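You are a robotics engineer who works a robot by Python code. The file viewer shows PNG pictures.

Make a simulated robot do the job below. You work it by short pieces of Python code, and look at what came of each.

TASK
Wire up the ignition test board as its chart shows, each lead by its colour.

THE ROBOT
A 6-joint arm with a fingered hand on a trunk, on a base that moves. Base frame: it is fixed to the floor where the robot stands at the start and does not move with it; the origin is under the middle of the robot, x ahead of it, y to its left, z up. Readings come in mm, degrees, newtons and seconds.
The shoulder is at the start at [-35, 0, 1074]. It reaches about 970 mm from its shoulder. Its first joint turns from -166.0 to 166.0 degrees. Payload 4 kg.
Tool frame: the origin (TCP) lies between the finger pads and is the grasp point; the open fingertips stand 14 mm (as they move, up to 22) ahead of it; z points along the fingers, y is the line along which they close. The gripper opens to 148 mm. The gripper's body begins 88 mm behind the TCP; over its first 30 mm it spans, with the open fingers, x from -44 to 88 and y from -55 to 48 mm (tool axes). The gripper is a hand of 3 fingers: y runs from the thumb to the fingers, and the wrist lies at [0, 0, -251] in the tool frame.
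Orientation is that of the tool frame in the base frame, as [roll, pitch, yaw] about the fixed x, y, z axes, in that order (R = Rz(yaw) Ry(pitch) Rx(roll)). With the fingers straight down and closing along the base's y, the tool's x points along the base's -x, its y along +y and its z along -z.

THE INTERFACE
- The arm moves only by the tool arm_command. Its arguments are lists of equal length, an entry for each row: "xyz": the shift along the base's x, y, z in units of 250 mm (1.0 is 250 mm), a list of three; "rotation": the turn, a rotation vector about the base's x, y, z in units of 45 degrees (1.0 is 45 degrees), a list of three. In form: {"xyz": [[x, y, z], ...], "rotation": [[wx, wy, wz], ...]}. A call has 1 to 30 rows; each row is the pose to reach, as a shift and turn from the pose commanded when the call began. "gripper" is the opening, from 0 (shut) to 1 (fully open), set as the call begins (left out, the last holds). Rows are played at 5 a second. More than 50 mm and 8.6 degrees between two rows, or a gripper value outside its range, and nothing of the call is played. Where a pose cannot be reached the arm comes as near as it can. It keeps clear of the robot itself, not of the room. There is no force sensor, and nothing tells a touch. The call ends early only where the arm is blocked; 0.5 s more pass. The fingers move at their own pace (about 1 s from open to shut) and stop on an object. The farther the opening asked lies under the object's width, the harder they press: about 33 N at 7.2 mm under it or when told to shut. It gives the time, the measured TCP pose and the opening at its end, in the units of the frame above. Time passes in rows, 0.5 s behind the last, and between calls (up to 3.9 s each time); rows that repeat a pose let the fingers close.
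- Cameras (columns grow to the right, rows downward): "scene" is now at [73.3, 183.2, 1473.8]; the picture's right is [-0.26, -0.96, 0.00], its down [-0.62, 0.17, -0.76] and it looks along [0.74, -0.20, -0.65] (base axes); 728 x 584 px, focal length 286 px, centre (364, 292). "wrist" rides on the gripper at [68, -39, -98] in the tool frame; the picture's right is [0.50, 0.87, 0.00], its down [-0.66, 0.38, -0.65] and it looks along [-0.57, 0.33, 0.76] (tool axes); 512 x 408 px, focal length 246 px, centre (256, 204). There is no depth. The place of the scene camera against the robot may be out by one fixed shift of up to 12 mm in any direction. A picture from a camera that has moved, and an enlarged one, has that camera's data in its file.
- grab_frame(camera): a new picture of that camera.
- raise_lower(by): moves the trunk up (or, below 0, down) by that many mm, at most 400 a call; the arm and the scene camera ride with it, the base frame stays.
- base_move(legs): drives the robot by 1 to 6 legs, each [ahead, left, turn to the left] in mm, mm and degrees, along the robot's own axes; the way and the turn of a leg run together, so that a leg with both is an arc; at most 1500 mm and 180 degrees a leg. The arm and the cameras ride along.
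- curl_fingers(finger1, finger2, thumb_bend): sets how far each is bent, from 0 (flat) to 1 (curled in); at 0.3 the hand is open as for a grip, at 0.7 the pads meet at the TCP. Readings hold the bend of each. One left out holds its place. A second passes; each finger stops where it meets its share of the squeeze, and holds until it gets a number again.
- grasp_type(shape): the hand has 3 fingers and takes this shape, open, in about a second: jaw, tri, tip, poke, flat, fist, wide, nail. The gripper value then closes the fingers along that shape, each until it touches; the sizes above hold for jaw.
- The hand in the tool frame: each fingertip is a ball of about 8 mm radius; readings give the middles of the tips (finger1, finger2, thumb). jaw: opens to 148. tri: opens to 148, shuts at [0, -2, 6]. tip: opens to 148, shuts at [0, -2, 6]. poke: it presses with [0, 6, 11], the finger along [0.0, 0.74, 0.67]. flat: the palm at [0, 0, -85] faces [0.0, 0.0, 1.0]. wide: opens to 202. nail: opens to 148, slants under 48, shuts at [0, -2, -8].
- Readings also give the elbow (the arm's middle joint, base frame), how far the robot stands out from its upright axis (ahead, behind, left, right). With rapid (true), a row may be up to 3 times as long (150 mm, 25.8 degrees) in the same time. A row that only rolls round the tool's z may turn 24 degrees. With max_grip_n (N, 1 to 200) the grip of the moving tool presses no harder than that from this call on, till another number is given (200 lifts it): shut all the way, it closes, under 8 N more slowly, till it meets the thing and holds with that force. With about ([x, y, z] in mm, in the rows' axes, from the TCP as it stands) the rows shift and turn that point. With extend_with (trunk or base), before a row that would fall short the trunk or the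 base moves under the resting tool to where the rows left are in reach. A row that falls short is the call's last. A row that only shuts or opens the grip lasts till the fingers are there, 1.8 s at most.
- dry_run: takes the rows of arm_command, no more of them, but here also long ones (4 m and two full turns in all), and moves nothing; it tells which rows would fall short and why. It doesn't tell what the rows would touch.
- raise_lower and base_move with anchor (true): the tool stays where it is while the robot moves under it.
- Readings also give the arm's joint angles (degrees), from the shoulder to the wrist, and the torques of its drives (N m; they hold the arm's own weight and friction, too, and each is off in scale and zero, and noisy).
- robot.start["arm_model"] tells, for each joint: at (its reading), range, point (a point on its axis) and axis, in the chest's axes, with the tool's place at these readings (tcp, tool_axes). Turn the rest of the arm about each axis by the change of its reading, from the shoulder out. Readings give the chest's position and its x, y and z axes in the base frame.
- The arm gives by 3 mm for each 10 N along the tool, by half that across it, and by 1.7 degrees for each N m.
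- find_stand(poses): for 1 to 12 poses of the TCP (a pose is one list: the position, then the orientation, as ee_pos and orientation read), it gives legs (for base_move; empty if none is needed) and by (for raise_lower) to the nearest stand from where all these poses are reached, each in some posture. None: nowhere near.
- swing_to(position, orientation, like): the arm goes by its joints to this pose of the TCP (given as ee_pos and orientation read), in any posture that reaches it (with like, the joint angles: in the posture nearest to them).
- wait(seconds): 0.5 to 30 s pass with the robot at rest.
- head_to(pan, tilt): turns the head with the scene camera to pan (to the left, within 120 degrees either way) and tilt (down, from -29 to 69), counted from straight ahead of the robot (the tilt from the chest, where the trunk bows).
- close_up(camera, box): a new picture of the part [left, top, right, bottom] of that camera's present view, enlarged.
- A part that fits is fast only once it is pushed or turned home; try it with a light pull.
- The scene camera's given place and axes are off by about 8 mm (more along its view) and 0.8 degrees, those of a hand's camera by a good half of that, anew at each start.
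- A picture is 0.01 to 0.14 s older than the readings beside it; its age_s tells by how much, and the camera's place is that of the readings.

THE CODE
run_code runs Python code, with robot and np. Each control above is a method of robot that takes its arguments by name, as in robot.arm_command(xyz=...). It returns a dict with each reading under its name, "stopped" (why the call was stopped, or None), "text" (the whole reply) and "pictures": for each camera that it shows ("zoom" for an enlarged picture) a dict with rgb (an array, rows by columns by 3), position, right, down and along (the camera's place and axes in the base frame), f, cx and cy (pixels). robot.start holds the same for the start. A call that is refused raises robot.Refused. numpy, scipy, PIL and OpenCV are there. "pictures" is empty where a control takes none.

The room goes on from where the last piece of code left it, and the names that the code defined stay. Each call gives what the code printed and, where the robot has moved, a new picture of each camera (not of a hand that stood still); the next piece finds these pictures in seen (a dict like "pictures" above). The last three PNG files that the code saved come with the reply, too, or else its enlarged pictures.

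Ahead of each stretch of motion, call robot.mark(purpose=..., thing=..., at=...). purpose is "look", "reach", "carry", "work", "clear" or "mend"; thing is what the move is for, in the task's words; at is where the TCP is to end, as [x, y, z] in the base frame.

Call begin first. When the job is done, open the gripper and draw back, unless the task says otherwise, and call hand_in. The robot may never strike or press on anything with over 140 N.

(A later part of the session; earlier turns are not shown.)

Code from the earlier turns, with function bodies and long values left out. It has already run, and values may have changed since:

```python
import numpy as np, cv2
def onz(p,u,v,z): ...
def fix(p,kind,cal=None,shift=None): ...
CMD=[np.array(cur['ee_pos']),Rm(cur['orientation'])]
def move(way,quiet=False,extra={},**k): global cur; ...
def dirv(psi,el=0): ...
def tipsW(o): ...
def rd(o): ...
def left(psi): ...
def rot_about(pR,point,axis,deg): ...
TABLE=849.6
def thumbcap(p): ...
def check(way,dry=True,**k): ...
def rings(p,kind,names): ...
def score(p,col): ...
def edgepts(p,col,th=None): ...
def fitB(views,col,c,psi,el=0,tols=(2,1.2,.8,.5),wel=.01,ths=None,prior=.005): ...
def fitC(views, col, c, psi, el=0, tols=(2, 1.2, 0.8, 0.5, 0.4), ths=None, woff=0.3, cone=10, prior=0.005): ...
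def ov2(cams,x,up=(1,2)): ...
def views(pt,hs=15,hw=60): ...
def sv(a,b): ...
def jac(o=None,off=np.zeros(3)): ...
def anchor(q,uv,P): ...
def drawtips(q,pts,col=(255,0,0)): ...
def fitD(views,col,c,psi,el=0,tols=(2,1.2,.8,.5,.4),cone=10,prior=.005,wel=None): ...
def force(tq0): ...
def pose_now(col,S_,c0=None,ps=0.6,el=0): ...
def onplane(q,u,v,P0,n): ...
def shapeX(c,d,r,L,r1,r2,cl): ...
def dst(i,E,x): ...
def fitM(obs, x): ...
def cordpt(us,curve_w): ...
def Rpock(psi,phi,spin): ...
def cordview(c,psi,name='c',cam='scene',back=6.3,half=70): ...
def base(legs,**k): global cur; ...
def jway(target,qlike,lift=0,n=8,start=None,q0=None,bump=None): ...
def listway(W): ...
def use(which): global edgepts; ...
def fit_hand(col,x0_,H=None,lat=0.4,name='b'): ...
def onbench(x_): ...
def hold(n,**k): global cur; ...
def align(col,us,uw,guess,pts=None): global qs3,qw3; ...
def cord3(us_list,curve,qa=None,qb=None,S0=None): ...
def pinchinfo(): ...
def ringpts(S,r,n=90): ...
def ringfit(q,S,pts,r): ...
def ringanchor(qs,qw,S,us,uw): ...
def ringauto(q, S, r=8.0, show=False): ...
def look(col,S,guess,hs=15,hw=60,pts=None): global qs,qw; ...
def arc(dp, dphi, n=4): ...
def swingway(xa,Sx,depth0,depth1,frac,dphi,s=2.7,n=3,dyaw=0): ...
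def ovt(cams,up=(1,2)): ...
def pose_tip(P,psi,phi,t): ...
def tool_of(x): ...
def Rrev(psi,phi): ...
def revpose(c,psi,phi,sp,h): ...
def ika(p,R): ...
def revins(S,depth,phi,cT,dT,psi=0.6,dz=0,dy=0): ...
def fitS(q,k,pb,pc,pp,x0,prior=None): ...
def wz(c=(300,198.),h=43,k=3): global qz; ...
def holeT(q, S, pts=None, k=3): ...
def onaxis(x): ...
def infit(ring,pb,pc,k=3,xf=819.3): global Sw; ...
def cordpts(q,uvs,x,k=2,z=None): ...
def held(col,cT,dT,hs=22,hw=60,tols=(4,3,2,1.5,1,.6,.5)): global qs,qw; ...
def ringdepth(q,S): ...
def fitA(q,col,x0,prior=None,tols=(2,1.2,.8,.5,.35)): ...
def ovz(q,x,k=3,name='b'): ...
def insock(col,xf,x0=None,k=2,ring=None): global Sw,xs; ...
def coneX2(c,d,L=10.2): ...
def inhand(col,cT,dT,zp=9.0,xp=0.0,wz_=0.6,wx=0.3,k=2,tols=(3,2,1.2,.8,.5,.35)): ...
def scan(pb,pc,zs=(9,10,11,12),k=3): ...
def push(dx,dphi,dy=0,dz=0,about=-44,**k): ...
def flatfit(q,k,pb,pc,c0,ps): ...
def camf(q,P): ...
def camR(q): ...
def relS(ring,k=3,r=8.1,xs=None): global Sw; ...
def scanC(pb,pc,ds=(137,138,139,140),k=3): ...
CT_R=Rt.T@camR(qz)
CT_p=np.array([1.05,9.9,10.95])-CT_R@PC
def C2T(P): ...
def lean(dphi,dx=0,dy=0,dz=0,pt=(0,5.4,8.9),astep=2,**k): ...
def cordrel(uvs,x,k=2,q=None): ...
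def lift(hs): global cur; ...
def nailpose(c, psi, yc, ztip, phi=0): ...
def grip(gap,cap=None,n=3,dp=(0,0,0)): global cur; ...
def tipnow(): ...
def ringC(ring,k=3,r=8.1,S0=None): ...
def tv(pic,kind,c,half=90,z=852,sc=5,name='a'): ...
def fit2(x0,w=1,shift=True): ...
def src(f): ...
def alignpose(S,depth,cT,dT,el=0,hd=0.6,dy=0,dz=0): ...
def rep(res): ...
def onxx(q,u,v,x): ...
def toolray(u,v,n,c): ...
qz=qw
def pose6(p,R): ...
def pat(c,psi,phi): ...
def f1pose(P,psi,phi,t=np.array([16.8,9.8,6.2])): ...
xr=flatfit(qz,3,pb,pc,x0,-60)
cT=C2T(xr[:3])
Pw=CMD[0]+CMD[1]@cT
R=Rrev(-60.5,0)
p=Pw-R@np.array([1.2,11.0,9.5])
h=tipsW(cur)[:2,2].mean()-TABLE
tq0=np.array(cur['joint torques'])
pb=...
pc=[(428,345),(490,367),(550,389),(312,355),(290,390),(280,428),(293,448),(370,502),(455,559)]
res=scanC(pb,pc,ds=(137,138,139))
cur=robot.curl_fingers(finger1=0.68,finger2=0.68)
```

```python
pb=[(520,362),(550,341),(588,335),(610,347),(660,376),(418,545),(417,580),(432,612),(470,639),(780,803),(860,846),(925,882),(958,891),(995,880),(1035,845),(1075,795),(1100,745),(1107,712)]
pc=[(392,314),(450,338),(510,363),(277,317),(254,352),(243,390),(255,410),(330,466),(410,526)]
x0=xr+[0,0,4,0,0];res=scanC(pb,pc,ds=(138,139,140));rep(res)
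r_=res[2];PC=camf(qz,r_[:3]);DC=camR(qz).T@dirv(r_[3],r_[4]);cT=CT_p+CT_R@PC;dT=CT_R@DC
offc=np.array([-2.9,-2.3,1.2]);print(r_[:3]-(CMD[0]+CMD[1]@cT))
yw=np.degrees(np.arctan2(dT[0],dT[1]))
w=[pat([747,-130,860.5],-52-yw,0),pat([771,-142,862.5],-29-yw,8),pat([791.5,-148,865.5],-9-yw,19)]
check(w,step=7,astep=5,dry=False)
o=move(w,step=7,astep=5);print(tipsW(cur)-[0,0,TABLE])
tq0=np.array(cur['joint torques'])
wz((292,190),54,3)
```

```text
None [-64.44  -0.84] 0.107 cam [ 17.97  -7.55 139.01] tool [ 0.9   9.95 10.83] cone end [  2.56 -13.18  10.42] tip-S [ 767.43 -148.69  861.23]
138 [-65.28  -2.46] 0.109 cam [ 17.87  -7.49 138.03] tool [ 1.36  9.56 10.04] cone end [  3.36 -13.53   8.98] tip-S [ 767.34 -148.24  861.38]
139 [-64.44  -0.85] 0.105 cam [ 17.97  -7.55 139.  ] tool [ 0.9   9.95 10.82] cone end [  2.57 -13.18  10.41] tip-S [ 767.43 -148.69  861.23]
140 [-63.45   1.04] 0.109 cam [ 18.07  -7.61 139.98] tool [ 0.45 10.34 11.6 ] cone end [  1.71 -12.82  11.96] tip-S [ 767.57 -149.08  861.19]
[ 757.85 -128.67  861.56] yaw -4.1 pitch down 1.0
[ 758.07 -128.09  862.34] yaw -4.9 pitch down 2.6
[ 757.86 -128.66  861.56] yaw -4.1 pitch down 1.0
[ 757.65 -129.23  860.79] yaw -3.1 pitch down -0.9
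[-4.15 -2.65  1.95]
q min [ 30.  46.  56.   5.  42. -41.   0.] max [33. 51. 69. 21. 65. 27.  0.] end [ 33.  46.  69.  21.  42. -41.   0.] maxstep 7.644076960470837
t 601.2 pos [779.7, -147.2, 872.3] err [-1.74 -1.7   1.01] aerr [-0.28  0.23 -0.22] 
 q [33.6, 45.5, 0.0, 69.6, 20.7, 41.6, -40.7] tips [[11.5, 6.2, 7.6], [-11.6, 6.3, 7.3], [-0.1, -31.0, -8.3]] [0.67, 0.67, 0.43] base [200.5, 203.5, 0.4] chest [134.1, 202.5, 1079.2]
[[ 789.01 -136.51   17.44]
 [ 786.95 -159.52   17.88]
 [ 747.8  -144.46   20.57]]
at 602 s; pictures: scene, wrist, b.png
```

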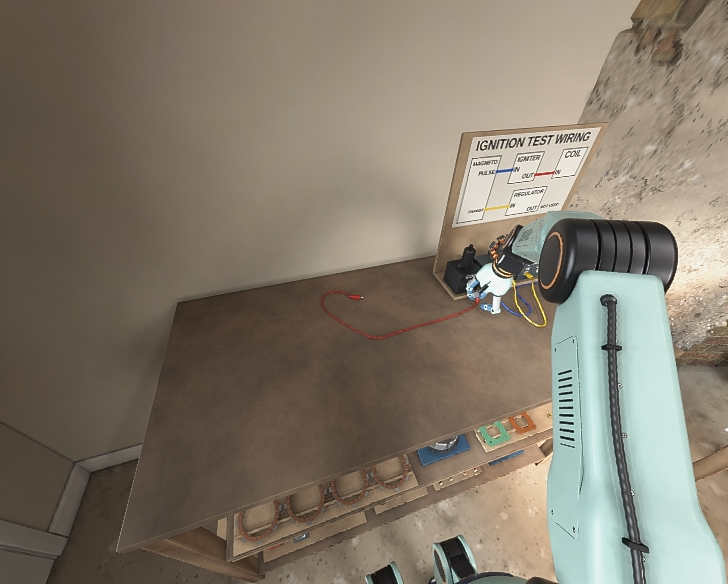

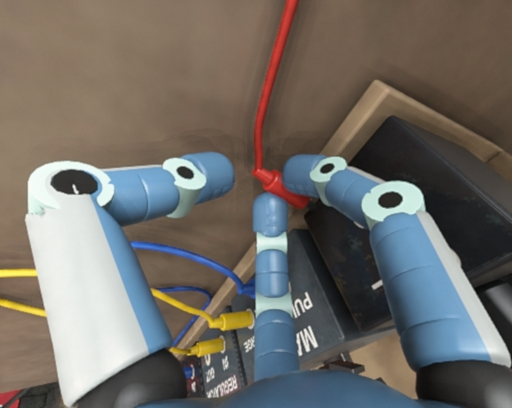

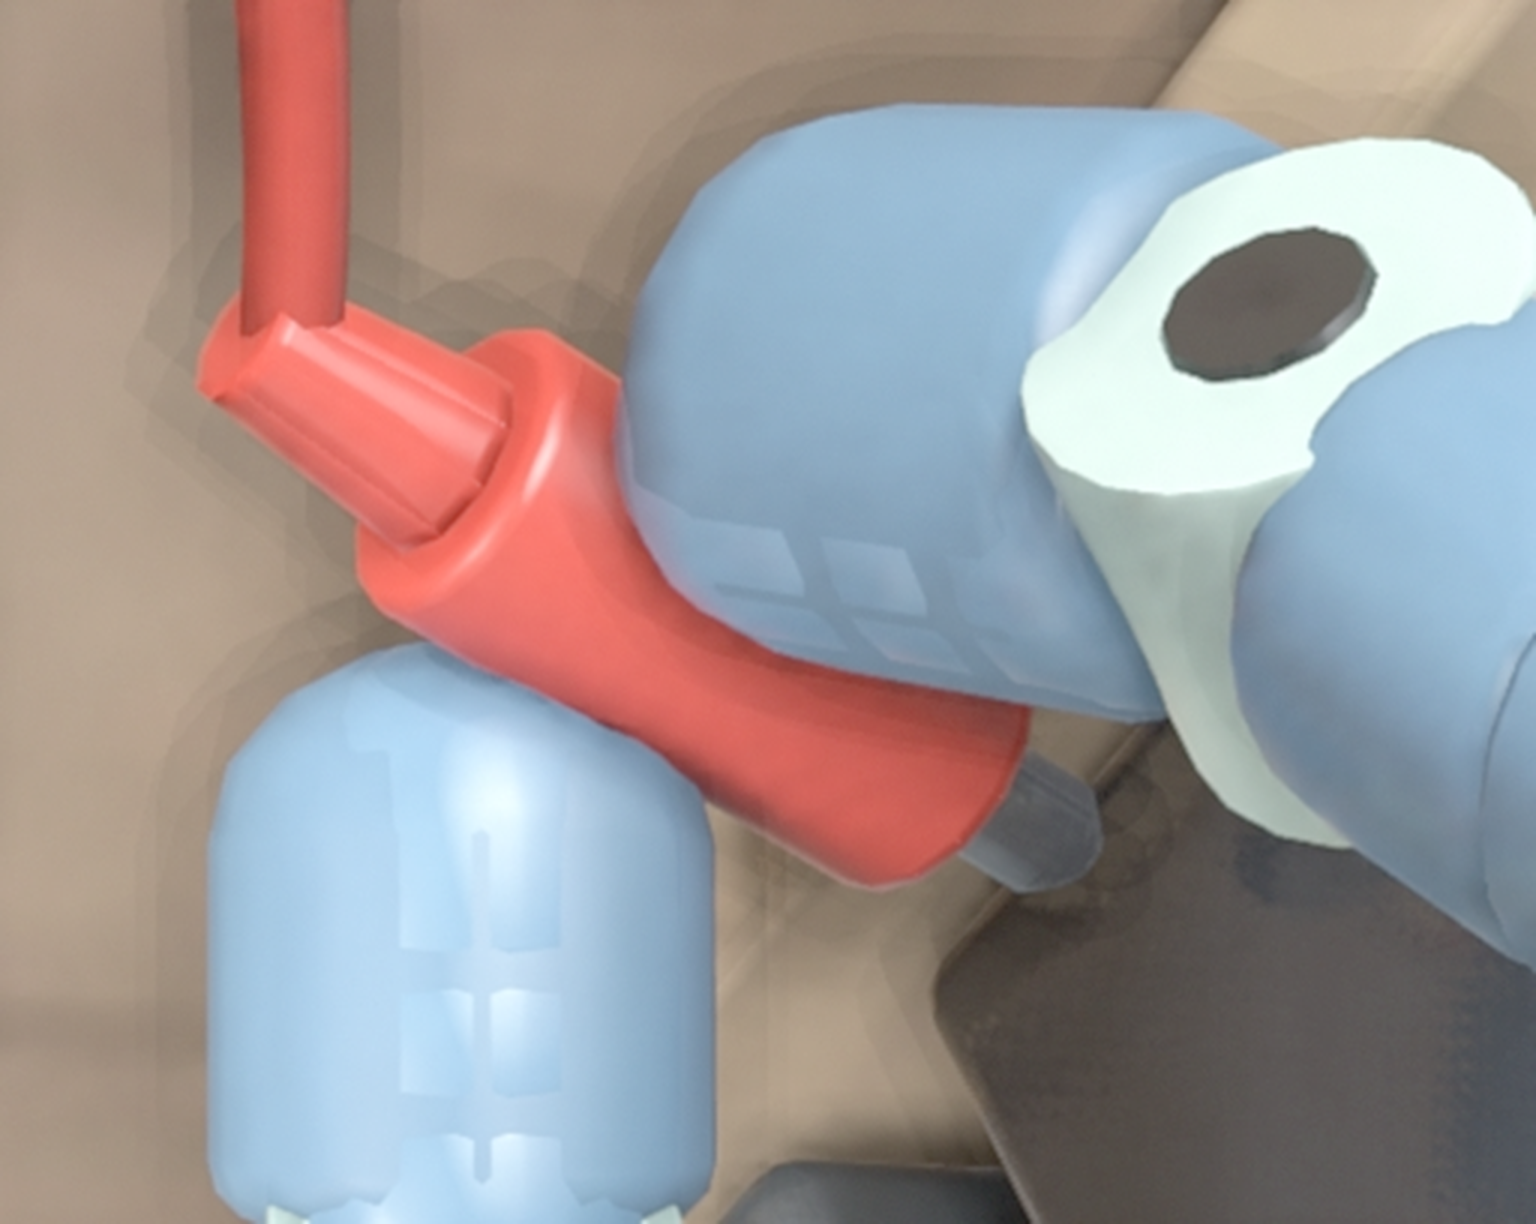

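```python
pb=[(465,352),(495,334),(540,329),(570,346),(612,373),(358,530),(357,570),(375,605),(415,633),(715,805),(780,845),(845,881),(880,890),(915,879),(955,848),(995,800),(1022,750),(1031,715)]
pc=[(355,304),(405,326),(455,348),(236,297),(210,332),(198,372),(208,395),(280,455),(350,513)]
c_,d2,t_=tipnow();x0=np.r_[c_,-9,18];res=scanC(pb,pc,ds=(138,139,140));rep(res)
for z_ in (TABLE+.5,TABLE+1.5,TABLE+2.5):
    print(z_,'ledge foot',[onz(qz,u/3,v/3,z_).round(1).tolist() for u,v in [(1230,3),(1155,100)]],'module foot',[onz(qz,u/3,v/3,z_+12).round(1).tolist() for u,v in [(945,950),(995,890),(1135,730)]])
fw=fix(robot.grab_frame(camera='wrist')['pictures']['wrist'],'wrist')
print('cord w',[onz(fw,u,v,TABLE+4.5).round(1).tolist() for u,v in [(258,150),(262,110),(275,55),(292,2)]])
```

```text
None [-14.03  13.21] 0.091 cam [ 17.48  -7.61 137.99] tool [ 1.26  9.18 10.09] cone end [  4.78 -13.65   7.86] tip-S [ 811.1  -152.05  870.11]
138 [-14.03  13.22] 0.09 cam [ 17.48  -7.61 138.  ] tool [ 1.26  9.18 10.1 ] cone end [  4.77 -13.65   7.87] tip-S [ 811.1  -152.05  870.1 ]
139 [-13.47  14.5 ] 0.094 cam [ 17.59  -7.67 138.97] tool [ 0.8   9.57 10.87] cone end [  4.08 -13.33   9.15] tip-S [ 811.61 -152.33  869.98]
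140 [-12.84  15.9 ] 0.108 cam [ 17.69  -7.72 139.95] tool [ 0.34  9.96 11.65] cone end [  3.36 -13.02  10.48] tip-S [ 812.11 -152.58  869.89]
[ 790.13 -146.81  865.03] yaw -8.8 pitch down 5.5
[ 790.14 -146.81  865.03] yaw -8.8 pitch down 5.5
[ 790.71 -147.32  864.42] yaw -8.2 pitch down 4.3
[ 791.29 -147.84  863.81] yaw -7.5 pitch down 2.9
850.1 ledge foot [[808.4, -123.0, 850.1], [808.3, -128.0, 850.1]] module foot [[819.3, -167.3, 862.1], [819.2, -162.9, 862.1], [819.3, -151.8, 862.1]]
851.1 ledge foot [[807.4, -122.5, 851.1], [807.3, -127.5, 851.1]] module foot [[818.0, -166.3, 863.1], [817.9, -161.9, 863.1], [818.0, -150.9, 863.1]]
852.1 ledge foot [[806.3, -122.0, 852.1], [806.3, -126.9, 852.1]] module foot [[816.8, -165.2, 864.1], [816.6, -160.9, 864.1], [816.7, -150.1, 864.1]]
cord w [[767.3, -132.9, 854.1], [759.1, -112.9, 854.1], [753.6, -91.6, 854.1], [751.1, -75.6, 854.1]]
at 602 s; pictures: none, as the robot has not moved
```

```python
r_=res[2];cT=C2T(r_[:3]);dT=CT_R@(camR(qz).T@dirv(r_[3],r_[4]))
Pc=CMD[0]+CMD[1]@(cT+15.3*dT)
p,R=rot_about((CMD[0],CMD[1]),Pc,left(-13.5),-2.5);print('tilt',np.degrees(np.arcsin((R@dT)[2])))
p=p+[2.0,0,-2.7]
o=move([(p+[0,0,1.6],R),(p,R)],step=1.5,astep=2,extra={'max_grip_n':14});print('F',force(tq0),tipsW(cur)[:,2]-TABLE)
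cur=robot.curl_fingers(finger1=0.646,finger2=0.646);rd(cur);print('F',force(tq0),cur['ee_pos'])
wz((290,190),54,3)
```

```text
tilt 17.047162010121998
t 603.1 pos [779.4, -147.7, 870.6] err [-3.92 -2.23  3.2 ] aerr [ 0.19  0.16 -0.31] 
 q [33.9, 44.8, 0.0, 72.0, 24.3, 38.2, -44.2] tips [[9.8, 5.5, 6.2], [-10.7, 5.2, 7.2], [-0.1, -31.0, -8.3]] [0.68, 0.67, 0.43] base [200.5, 203.5, 0.4] chest [133.7, 202.9, 1079.2]
F [ 1.7 -1.8 -3.9] [17.19 16.22 17.47]
603.9 [0.64, 0.64, 0.43] [[15.7, 8.9, 5.8], [-16.4, 8.9, 5.9], [-0.1, -31.0, -8.3]]
F [0.3 0.3 0.3] [781.2, -147.2, 868.0]
at 604 s; pictures: scene, wrist, b.png
```

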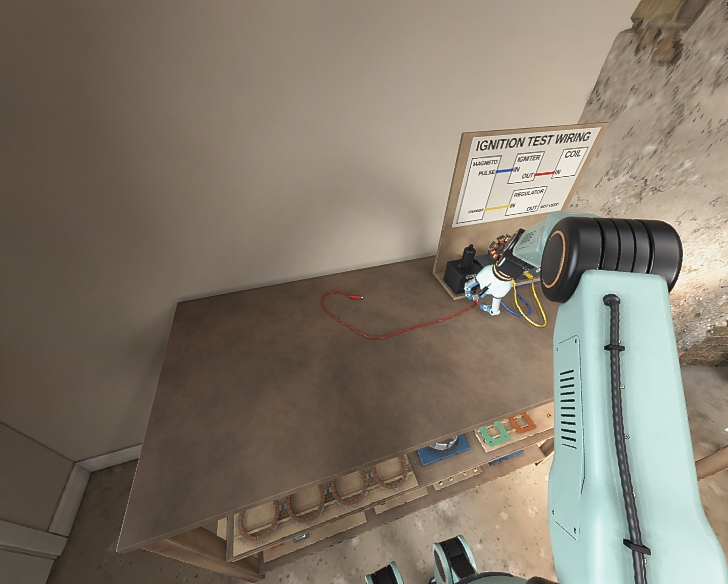

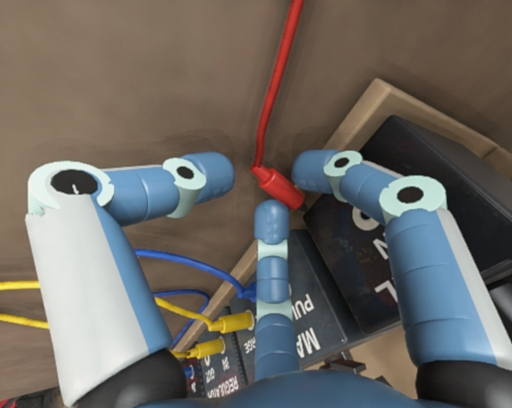

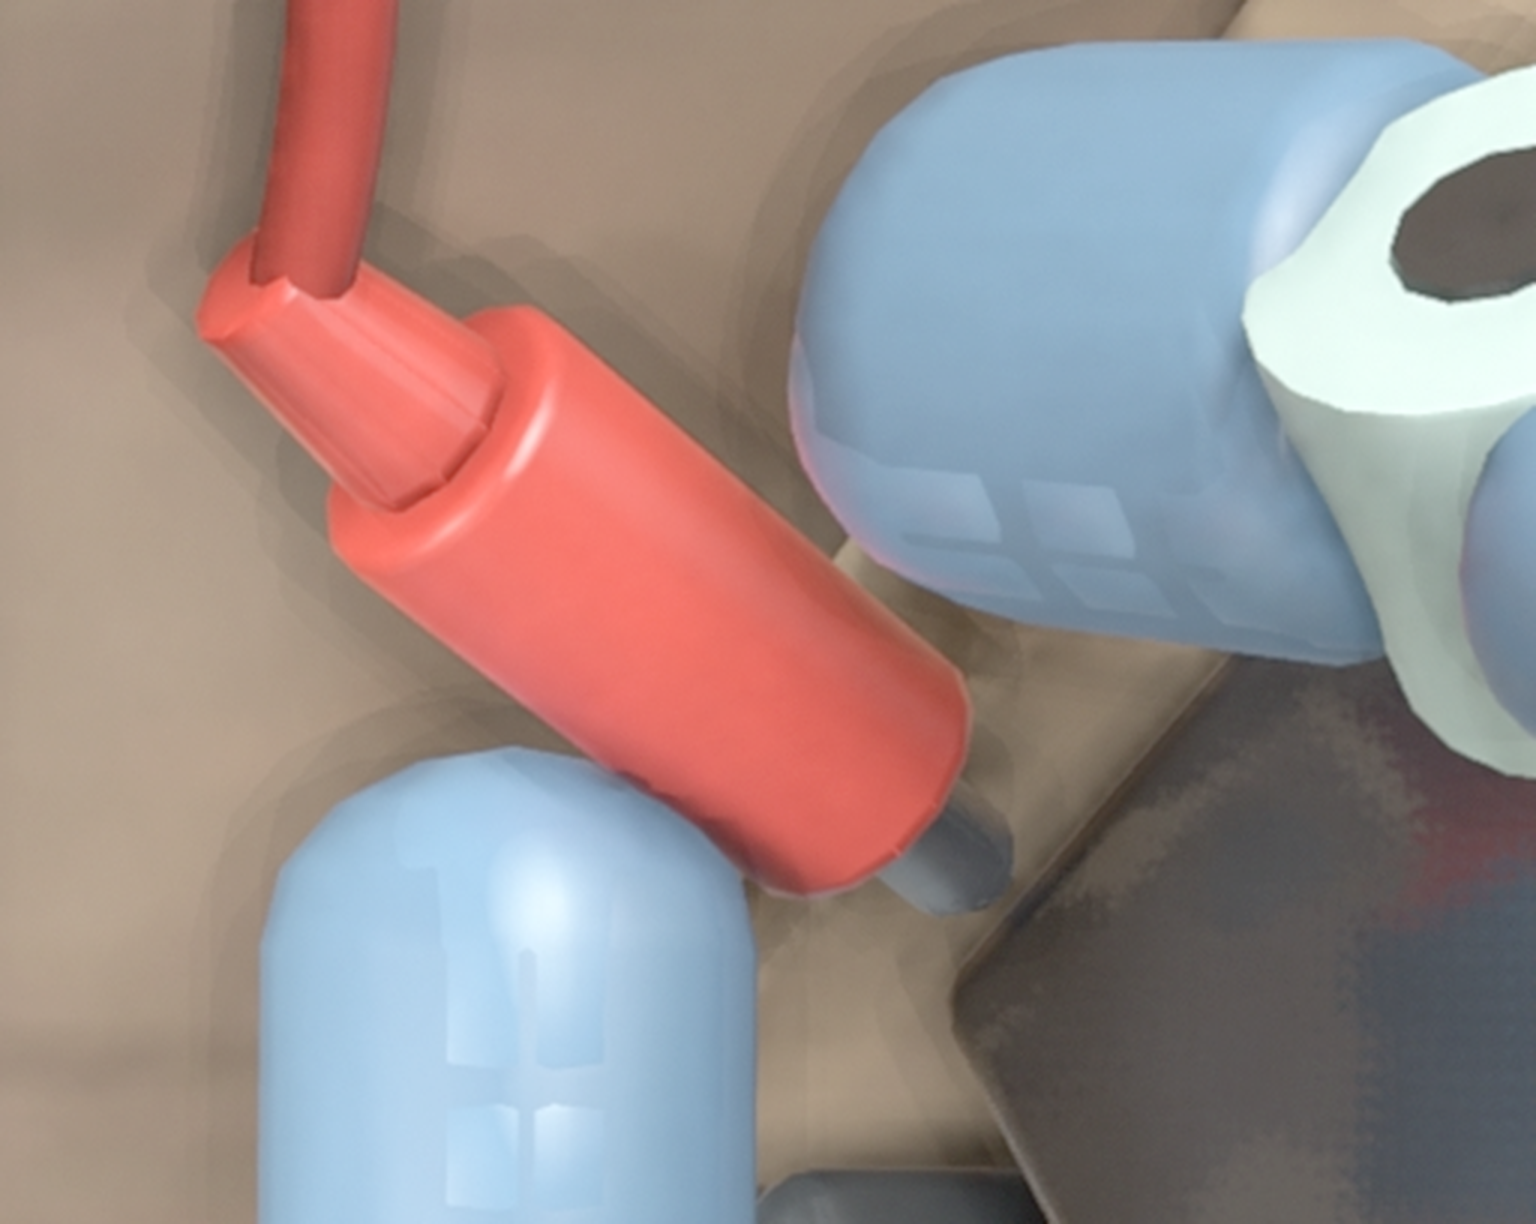

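```python
pb=[(463,320),(495,307),(530,305),(560,325),(640,391),(740,476),(840,565),(920,634),(960,672),(971,715),(962,770),(935,820),(895,858),(850,885),(805,896),(765,883),(336,485),(328,520),(338,555),(400,602),(490,676),(580,750)]
pc=[(368,263),(410,289),(455,315),(250,233),(218,265),(198,310),(204,340),(260,405),(325,475)]
x0=np.r_[791,-149,861,-20,17.];res=scanC(pb,pc,ds=(138,139,140,141));rep(res)
for r_ in res:
    d=dirv(r_[3],r_[4]);print('cone end',(r_[:3]-23.2*d).round(1),'rear rim low',((r_[:3]-13*d)[2]-6.1*np.cos(np.radians(r_[4]))).round(1),'pin root',(r_[:3]+13*d).round(1))
for z_ in (TABLE+.5,TABLE+1.5):
    print(z_,'ledge foot',[onz(qz,u/3,v/3,z_).round(1).tolist() for u,v in [(1245,3),(845,542)]],'module foot',[onz(qz,u/3,v/3,z_+12).round(1).tolist() for u,v in [(965,965),(1100,815),(1225,662)]])
print(tipsW(cur))
```

```text
None [-21.    15.44] 0.089 cam [ 14.79  -7.87 138.48] tool [-0.21  6.92 10.62] cone end [  5.94 -15.35   8.52] tip-S [ 810.78 -156.19  867.38]
138 [-21.21  14.86] 0.089 cam [ 14.74  -7.84 138.01] tool [ 0.01  6.74 10.24] cone end [  6.25 -15.49   7.92] tip-S [ 810.52 -156.04  867.45]
139 [-20.77  16.04] 0.089 cam [ 14.84  -7.9  138.98] tool [-0.45  7.11 11.02] cone end [  5.6  -15.21   9.16] tip-S [ 811.05 -156.36  867.3 ]
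140 [-20.31  17.28] 0.1 cam [ 14.94  -7.97 139.95] tool [-0.9   7.49 11.8 ] cone end [  4.94 -14.92  10.42] tip-S [ 811.57 -156.66  867.17]
141 [-19.81  18.56] 0.118 cam [ 15.03  -8.03 140.92] tool [-1.35  7.86 12.58] cone end [  4.26 -14.63  11.69] tip-S [ 812.08 -156.95  867.06]
[ 790.8  -148.53  861.47] yaw -15.4 pitch down 5.2
[ 790.51 -148.28  861.75] yaw -15.7 pitch down 5.7
[ 791.1  -148.79  861.17] yaw -15.2 pitch down 4.6
[ 791.69 -149.3   860.58] yaw -14.6 pitch down 3.4
[ 792.28 -149.82  859.99] yaw -14.0 pitch down 2.2
cone end [ 769.9 -140.5  855.3] rear rim low 852.1 pin root [ 802.5 -153.   864.9]
cone end [ 769.6 -140.2  855.8] rear rim low 852.5 pin root [ 802.2 -152.8  865.1]
cone end [ 770.3 -140.9  854.8] rear rim low 851.7 pin root [ 802.8 -153.2  864.8]
cone end [ 770.9 -141.6  853.7] rear rim low 850.9 pin root [ 803.3 -153.6  864.4]
cone end [ 771.6 -142.4  852.6] rear rim low 850.1 pin root [ 803.9 -154.   864.1]
850.1 ledge foot [[809.2, -122.8, 850.1], [809.6, -153.1, 850.1]] module foot [[821.1, -167.8, 862.1], [821.3, -157.0, 862.1], [820.7, -146.8, 862.1]]
851.1 ledge foot [[808.1, -122.3, 851.1], [808.5, -152.3, 851.1]] module foot [[819.7, -166.7, 863.1], [819.8, -156.0, 863.1], [819.3, -146.0, 863.1]]
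[[ 792.97 -132.51  865.76]
 [ 790.1  -164.49  865.78]
 [ 749.42 -144.42  864.53]]
at 604 s; pictures: none, as the robot has not moved
```

```python
r_=res[2]*.35+res[3]*.65;xp=r_.copy()
cT=C2T(r_[:3]);Pw=CMD[0]+CMD[1]@cT
R=Rrev(-17,19);p=Pw-R@np.array([1.2,9.0,7.5]);print(p,CMD[0])
robot.mark(purpose='reach',thing='red lead, first plug: grip at its axis',at=[float(a) for a in p])
o=move([(p+[0,0,3],Rrev(-14,19.5)),(p,R)],step=2,astep=4.5);print('F',force(tq0),tipsW(cur)[:,2]-TABLE);rd(cur)
tq0=np.array(cur['joint torques'])
wz((286,194),54,3)
```

```text
[ 783.46 -145.15  863.54] [ 783.32 -145.47  867.4 ]
t 605.3 pos [781.3, -146.6, 864.6] err [-2.16 -1.45  1.06] aerr [ 0.22  0.04 -0.4 ] 
 q [32.1, 45.3, 0.0, 71.0, 15.6, 37.9, -24.2] tips [[15.7, 8.9, 5.8], [-16.4, 8.9, 5.9], [-0.1, -31.0, -8.3]] [0.64, 0.64, 0.43] base [200.5, 203.5, 0.4] chest [134.0, 202.5, 1079.2]
F [0.7 0.  0. ] [12.45 12.24 12.81]
605.3 [0.64, 0.64, 0.43] [[15.7, 8.9, 5.8], [-16.4, 8.9, 5.9], [-0.1, -31.0, -8.3]]
at 605 s; pictures: scene, wrist, b.png
```

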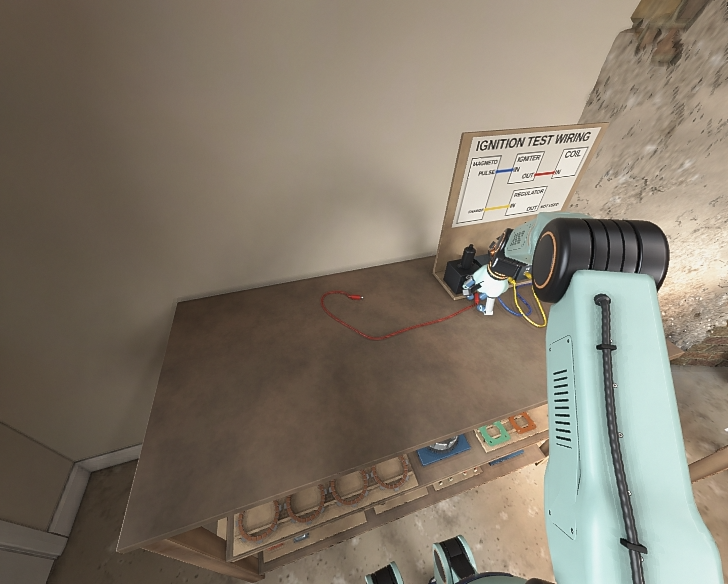

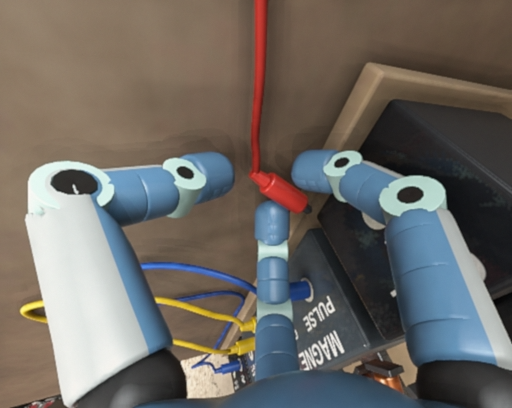

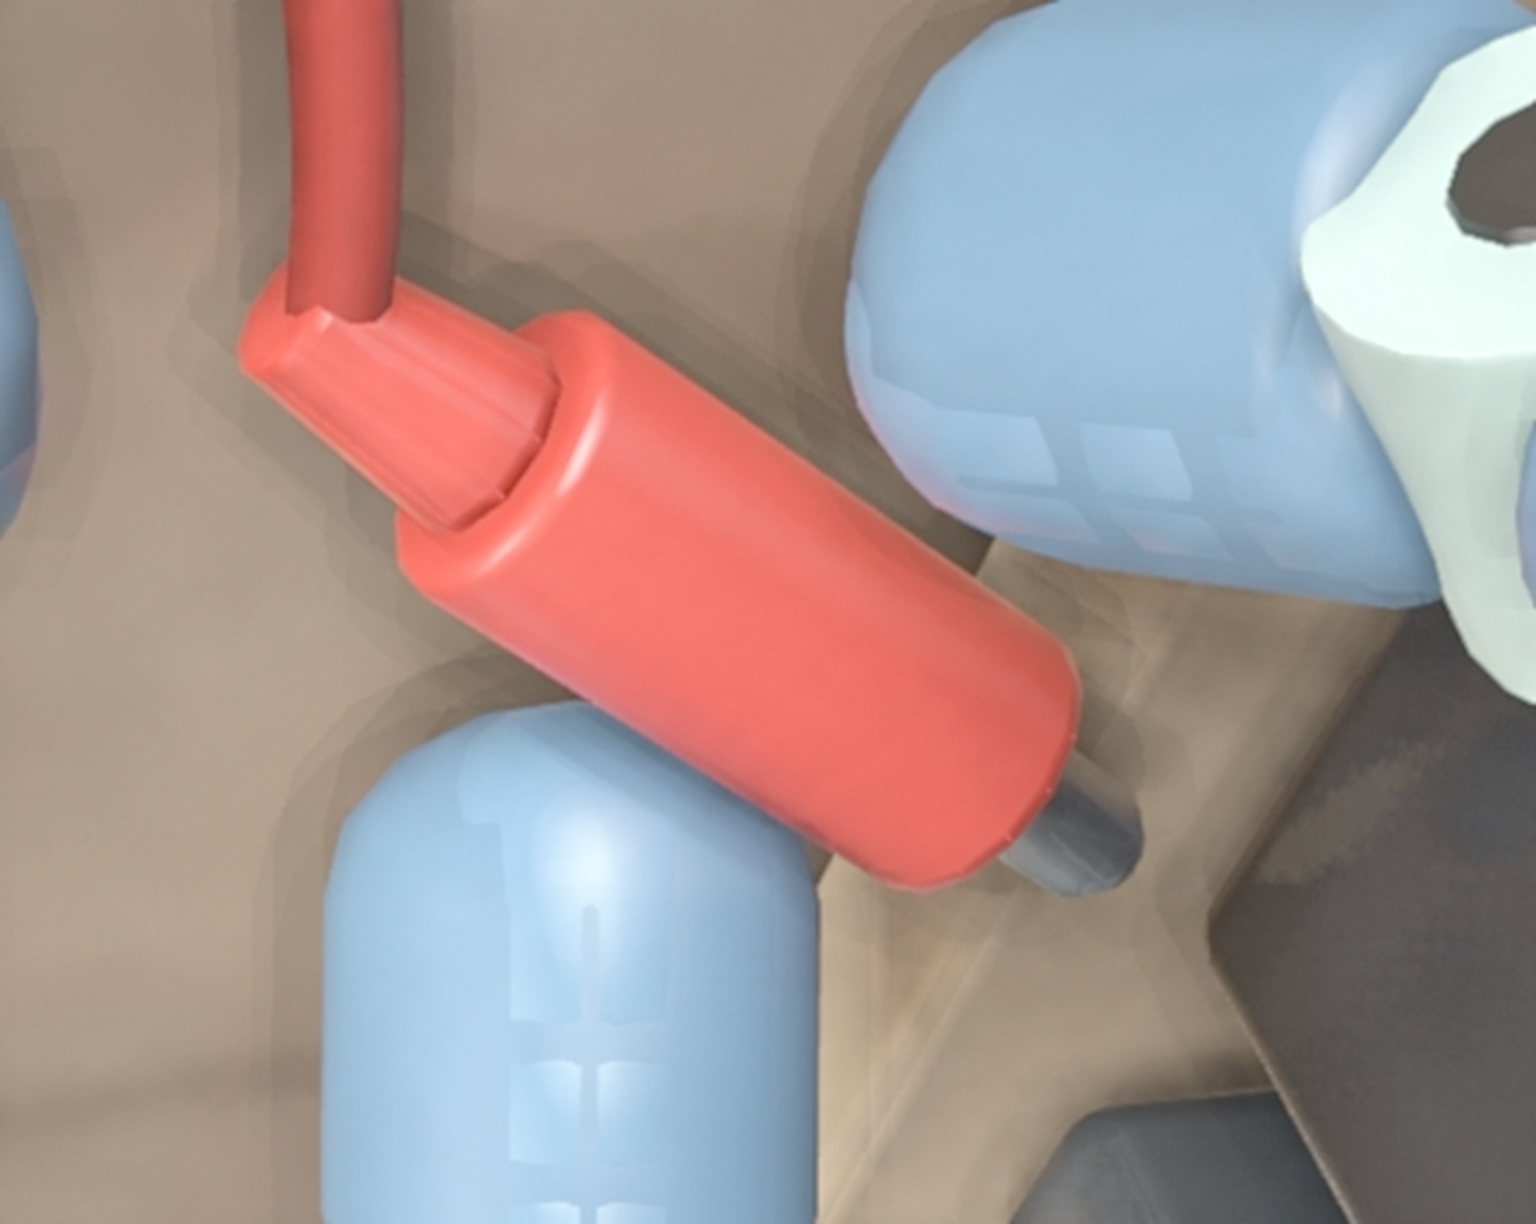

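```python
pb=[(515,330),(548,314),(585,310),(612,324),(700,386),(810,462),(920,537),(1020,610),(1065,646),(1081,690),(1072,745),(1045,805),(1005,850),(960,882),(915,891),(875,880),(398,510),(396,550),(415,588),(480,628),(590,698),(700,768),(800,832)]
pc=[(405,279),(455,301),(505,324),(280,267),(252,300),(238,345),(247,373),(320,432),(388,490)]
x0=xp.copy();res=scanC(pb,pc,ds=(135,136,137,138));rep(res)
for r_ in res:
    d=dirv(r_[3],r_[4]);print('cone end',(r_[:3]-23.2*d).round(1),'rear rim low',((r_[:3]-13*d)[2]-6.1*np.cos(np.radians(r_[4]))).round(1),'pin root',(r_[:3]+13*d).round(1))
for z_ in (TABLE+.5,TABLE+1.5):
    print(z_,'ledge foot',[onz(qz,u/3,v/3,z_).round(1).tolist() for u,v in [(993,540),(978,570),(825,870)]],'module foot',[onz(qz,u/3,v/3,z_+12).round(1).tolist() for u,v in [(1220,905),(1310,755),(1400,617)]])
print(tipsW(cur))
```

```text
None [-27.8   14.79] 0.066 cam [ 15.58  -5.56 135.33] tool [0.46 7.47 6.72] cone end [  4.54 -15.31   5.1 ] tip-S [ 808.68 -159.81  866.8 ]
135 [-28.01  14.34] 0.066 cam [ 15.55  -5.54 135.01] tool [0.61 7.34 6.47] cone end [  4.78 -15.41   4.67] tip-S [ 808.53 -159.7   866.82]
136 [-27.38  15.69] 0.069 cam [ 15.65  -5.59 135.98] tool [0.15 7.72 7.24] cone end [  4.05 -15.11   5.96] tip-S [ 808.97 -160.05  866.73]
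137 [-26.71  17.13] 0.086 cam [ 15.75  -5.64 136.94] tool [-0.31  8.1   8.  ] cone end [  3.31 -14.8    7.3 ] tip-S [ 809.39 -160.37  866.67]
138 [-25.99  18.65] 0.111 cam [ 15.85  -5.69 137.9 ] tool [-0.76  8.48  8.76] cone end [  2.54 -14.48   8.65] tip-S [ 809.79 -160.67  866.64]
[ 789.69 -149.8   861.13] yaw -10.2 pitch down 4.0
[ 789.54 -149.6   861.32] yaw -10.4 pitch down 4.5
[ 789.99 -150.22  860.73] yaw -9.7 pitch down 3.1
[ 790.44 -150.84  860.13] yaw -9.0 pitch down 1.7
[ 790.88 -151.46  859.54] yaw -8.2 pitch down 0.3
cone end [ 769.8 -139.3  855.2] rear rim low 851.9 pin root [ 800.8 -155.7  864.4]
cone end [ 769.7 -139.   855.6] rear rim low 852.2 pin root [ 800.7 -155.5  864.5]
cone end [ 770.2 -139.9  854.5] rear rim low 851.3 pin root [ 801.1 -156.   864.2]
cone end [ 770.6 -140.9  853.3] rear rim low 850.5 pin root [ 801.5 -156.4  864. ]
cone end [ 771.1 -141.8  852.1] rear rim low 849.6 pin root [ 802.  -156.9  863.7]
850.1 ledge foot [[809.2, -157.6, 850.1], [809.2, -159.5, 850.1], [809.5, -180.2, 850.1]] module foot [[820.9, -169.6, 862.1], [820.5, -159.3, 862.1], [820.5, -150.7, 862.1]]
851.1 ledge foot [[808.3, -156.6, 851.1], [808.3, -158.4, 851.1], [808.6, -178.9, 851.1]] module foot [[819.8, -168.2, 863.1], [819.3, -158.1, 863.1], [819.3, -149.6, 863.1]]
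[[ 795.83 -134.69  862.05]
 [ 786.26 -165.33  861.84]
 [ 750.72 -137.11  862.41]]
at 605 s; pictures: none, as the robot has not moved
```

```python
P_=CMD[0]+CMD[1]@np.array([0,7.5,6.])
p,R=rot_about((CMD[0],CMD[1]),P_,[0,0,1],-6.5);p=p+R@np.array([-0.9,-1.0,0])+[0,0,0.1]
o=move([(p,R)],step=3,astep=4,quiet=True);print('F',force(tq0),tipsW(cur)[:,2]-TABLE);rd(cur)
cur=robot.curl_fingers(finger1=0.668,finger2=0.668);rd(cur);print('F',force(tq0),cur['ee_pos'])
robot.mark(purpose='carry',thing='red lead, first plug to COIL IN',at=[782.,-131.,898.])
lift((1,2.5,4,5))
wz((286,194),54,3)
```

```text
F [-1.1 -0.5  0.4] [11.66 11.51 11.9 ]
606.0 [0.64, 0.64, 0.43] [[15.7, 8.9, 5.8], [-16.4, 8.9, 5.9], [-0.1, -31.0, -8.3]]
606.9 [0.66, 0.66, 0.43] [[13.7, 7.9, 5.9], [-13.3, 8.5, 5.2], [-0.1, -31.0, -8.3]]
F [-0.1  0.2 -0.4] [780.4, -147.5, 863.9]
608.0 [0.66, 0.66, 0.43] [[12.8, 7.7, 6.1], [-13.0, 7.8, 6.1], [-0.1, -31.0, -8.3]]
[779.7, -146.9, 868.9] F [-0.1  0.3 -0.2]
[[ 793.29 -138.82   16.08]
 [ 783.13 -162.54   16.03]
 [ 750.28 -134.27   17.05]]
at 608 s; pictures: scene, wrist, b.png
```

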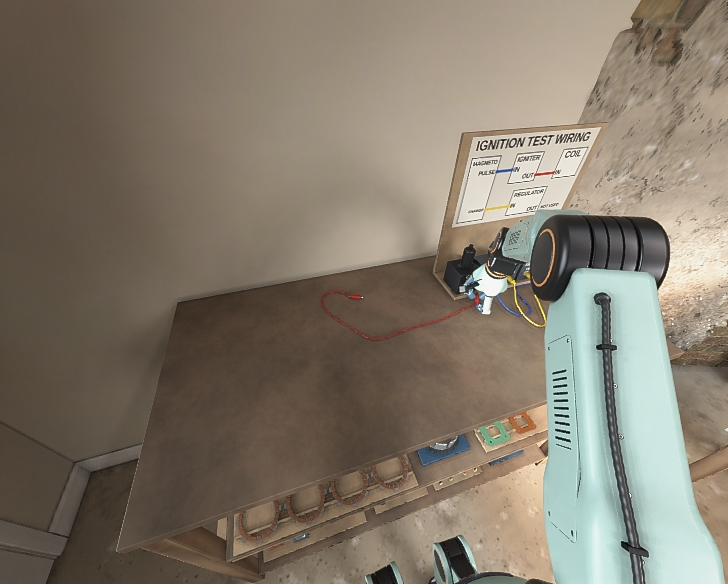

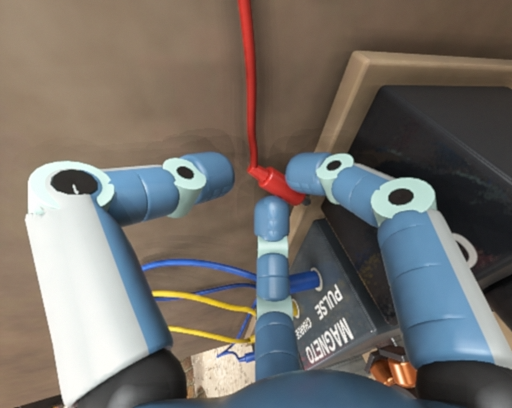

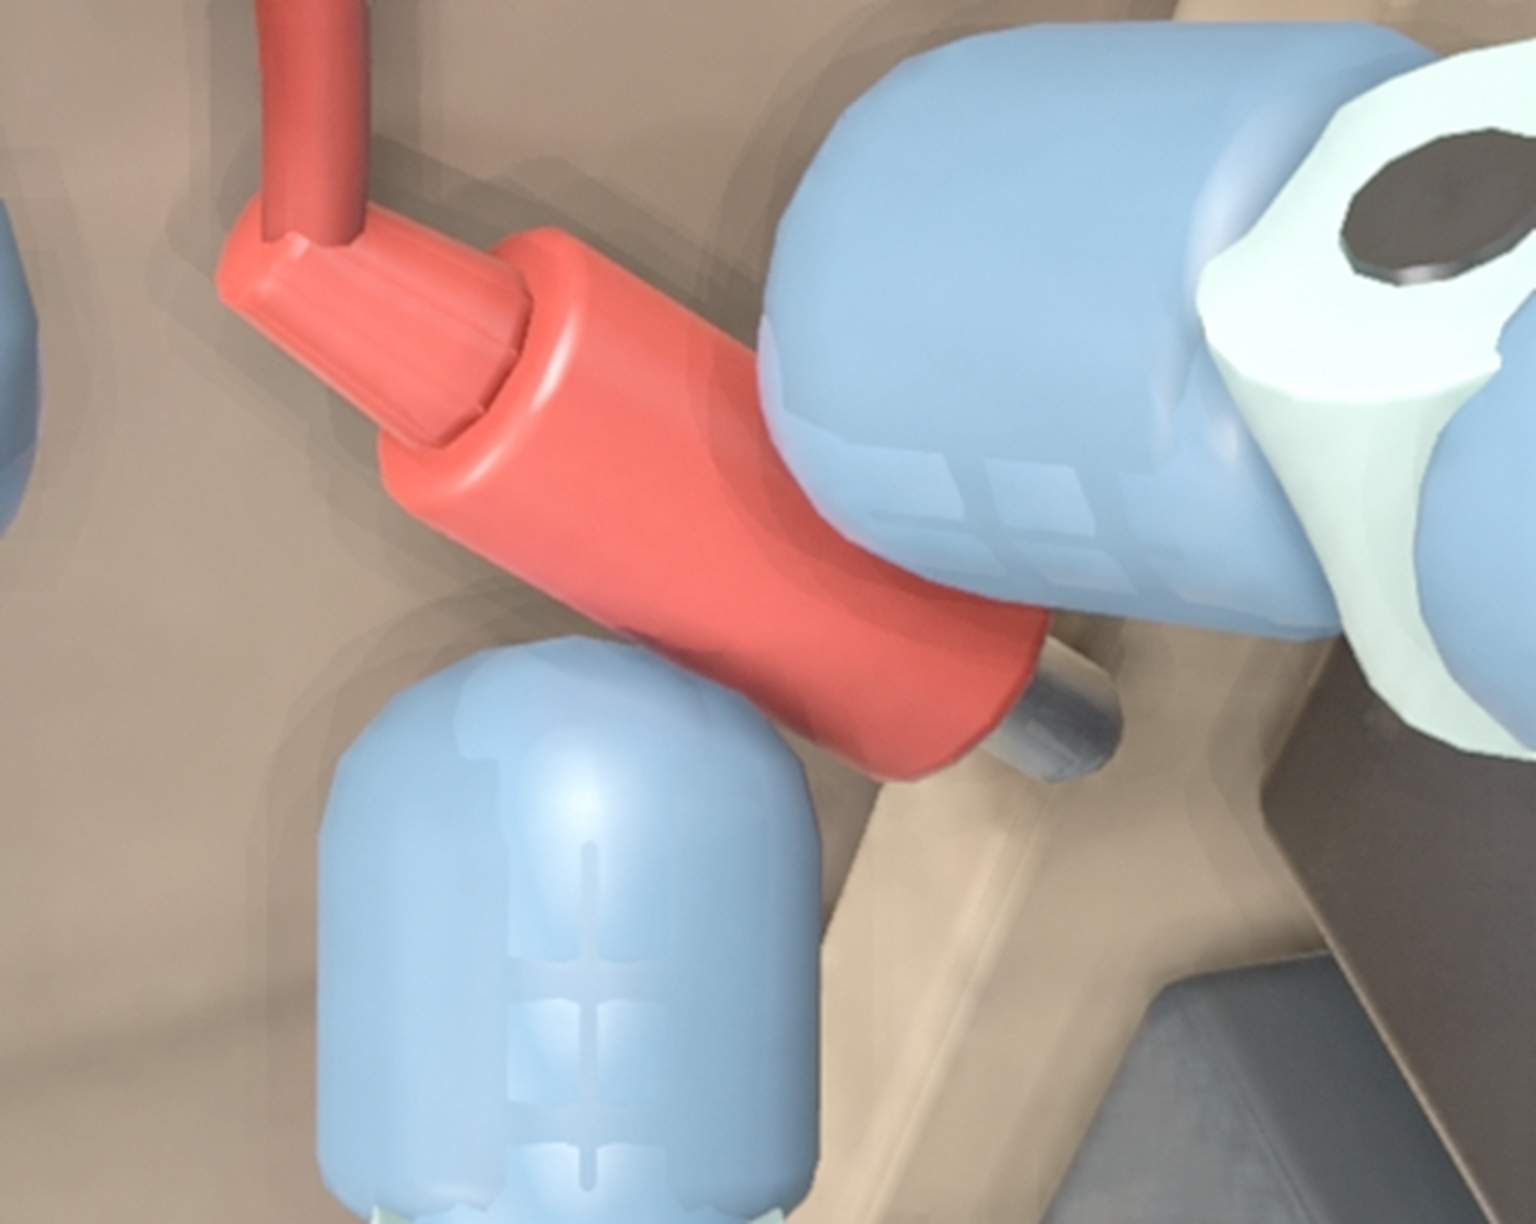

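```python
pb=[(492,248),(520,231),(555,226),(580,240),(660,292),(745,349),(381,428),(380,470),(395,500),(460,539),(560,597),(790,727),(850,763),(885,781),(920,779),(960,757),(1000,715),(1030,665),(1047,620)]
pc=[(378,203),(430,224),(482,246),(255,197),(228,230),(216,272),(224,300),(295,354),(370,413)]
x0=np.r_[790,-150,860.7,-27,16.];res=scanC(pb,pc,ds=(138,139,140,141));rep(res)
for r_ in res:
    d=dirv(r_[3],r_[4]);print('cone end',(r_[:3]-23.2*d).round(1),'rear rim low',((r_[:3]-13*d)[2]-6.1*np.cos(np.radians(r_[4]))).round(1),'pin root',(r_[:3]+13*d).round(1))
for z_ in (TABLE+.5,TABLE+1.5):
    print(z_,'ledge foot',[onz(qz,u/3,v/3,z_).round(1).tolist() for u,v in [(1180,3),(878,790),(824,940)]],'module foot',[onz(qz,u/3,v/3,z_+12).round(1).tolist() for u,v in [(1265,790),(1330,652)]])
```

```text
None [-31.5   13.86] 0.083 cam [ 15.11  -9.61 139.73] tool [ 0.39  6.93 12.7 ] cone end [  3.57 -15.96  10.65] tip-S [ 807.28 -161.33  865.01]
138 [-32.48  11.64] 0.098 cam [ 14.96  -9.49 138.05] tool [ 1.18  6.29 11.34] cone end [  4.78 -16.44   8.42] tip-S [ 806.6  -160.61  865.24]
139 [-31.93  12.91] 0.085 cam [ 15.05  -9.56 139.02] tool [ 0.72  6.66 12.13] cone end [  4.08 -16.16   9.7 ] tip-S [ 807.   -161.04  865.1 ]
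140 [-31.33  14.23] 0.082 cam [ 15.14  -9.63 139.99] tool [ 0.26  7.03 12.91] cone end [  3.38 -15.88  11.  ] tip-S [ 807.39 -161.44  864.98]
141 [-30.69  15.64] 0.092 cam [ 15.22  -9.7  140.96] tool [-0.19  7.39 13.69] cone end [  2.65 -15.59  12.34] tip-S [ 807.76 -161.81  864.89]
[ 788.9  -150.07  859.69] yaw -7.9 pitch down 5.1
[ 788.26 -148.94  860.76] yaw -9.0 pitch down 7.2
[ 788.63 -149.6   860.14] yaw -8.4 pitch down 6.0
[ 789.01 -150.25  859.52] yaw -7.7 pitch down 4.7
[ 789.38 -150.9   858.9 ] yaw -7.1 pitch down 3.3
cone end [ 769.7 -138.3  854.1] rear rim low 850.7 pin root [ 799.7 -156.7  862.8]
cone end [ 769.1 -136.7  856.1] rear rim low 852.2 pin root [ 799.  -155.8  863.4]
cone end [ 769.4 -137.6  855. ] rear rim low 851.3 pin root [ 799.4 -156.3  863. ]
cone end [ 769.8 -138.6  853.8] rear rim low 850.4 pin root [ 799.8 -156.8  862.7]
cone end [ 770.2 -139.5  852.6] rear rim low 849.5 pin root [ 800.1 -157.3  862.4]
850.1 ledge foot [[808.4, -133.7, 850.1], [808.7, -181.6, 850.1], [809.0, -193.7, 850.1]] module foot [[820.3, -170.0, 862.1], [819.9, -160.6, 862.1]]
851.1 ledge foot [[807.7, -132.9, 851.1], [807.9, -180.3, 851.1], [808.2, -192.3, 851.1]] module foot [[819.2, -168.7, 863.1], [818.9, -159.4, 863.1]]
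at 608 s; pictures: none, as the robot has not moved
```

```python
r_=res[0]*.5+res[3]*.5;xp=r_.copy()
cT=C2T(r_[:3]);Pw=CMD[0]+CMD[1]@cT
R=Rrev(-29,18);p=Pw-R@np.array([1.2,9.2,7.9]);print(p,CMD[0])
robot.mark(purpose='mend',thing='red lead, first plug: grip at its axis',at=[float(a) for a in p])
cur=robot.curl_fingers(finger1=0.642,finger2=0.642);rd(cur)
o=move([(p+[0,0,2.5],R),(p,R)],step=2,astep=4.5,extra={'max_grip_n':16});print('F',force(tq0),tipsW(cur)[:,2]-TABLE);rd(cur)
tq0=np.array(cur['joint torques'])
wz((286,194),54,3)
```

```text
[ 782.22 -144.26  863.15] [ 782.58 -144.64  868.31]
608.9 [0.64, 0.64, 0.43] [[15.5, 8.2, 5.8], [-16.0, 9.5, 6.3], [-0.1, -31.0, -8.3]]
t 610.1 pos [778.4, -146.3, 863.1] err [-3.82 -2.04 -0.05] aerr [ 0.08 -0.27  0.2 ] 
 q [30.6, 44.9, 0.0, 71.5, 8.6, 37.3, -6.5] tips [[16.3, 10.8, 6.4], [-16.0, 9.5, 6.3], [-0.1, -31.0, -8.3]] [0.64, 0.64, 0.43] base [200.4, 203.5, 0.4] chest [133.5, 202.6, 1079.1]
F [ 3.2  0.3 -0.4] [10.85 10.43 11.7 ]
610.1 [0.64, 0.64, 0.43] [[16.3, 10.8, 6.4], [-16.0, 9.5, 6.3], [-0.1, -31.0, -8.3]]
at 610 s; pictures: scene, wrist, b.png
```

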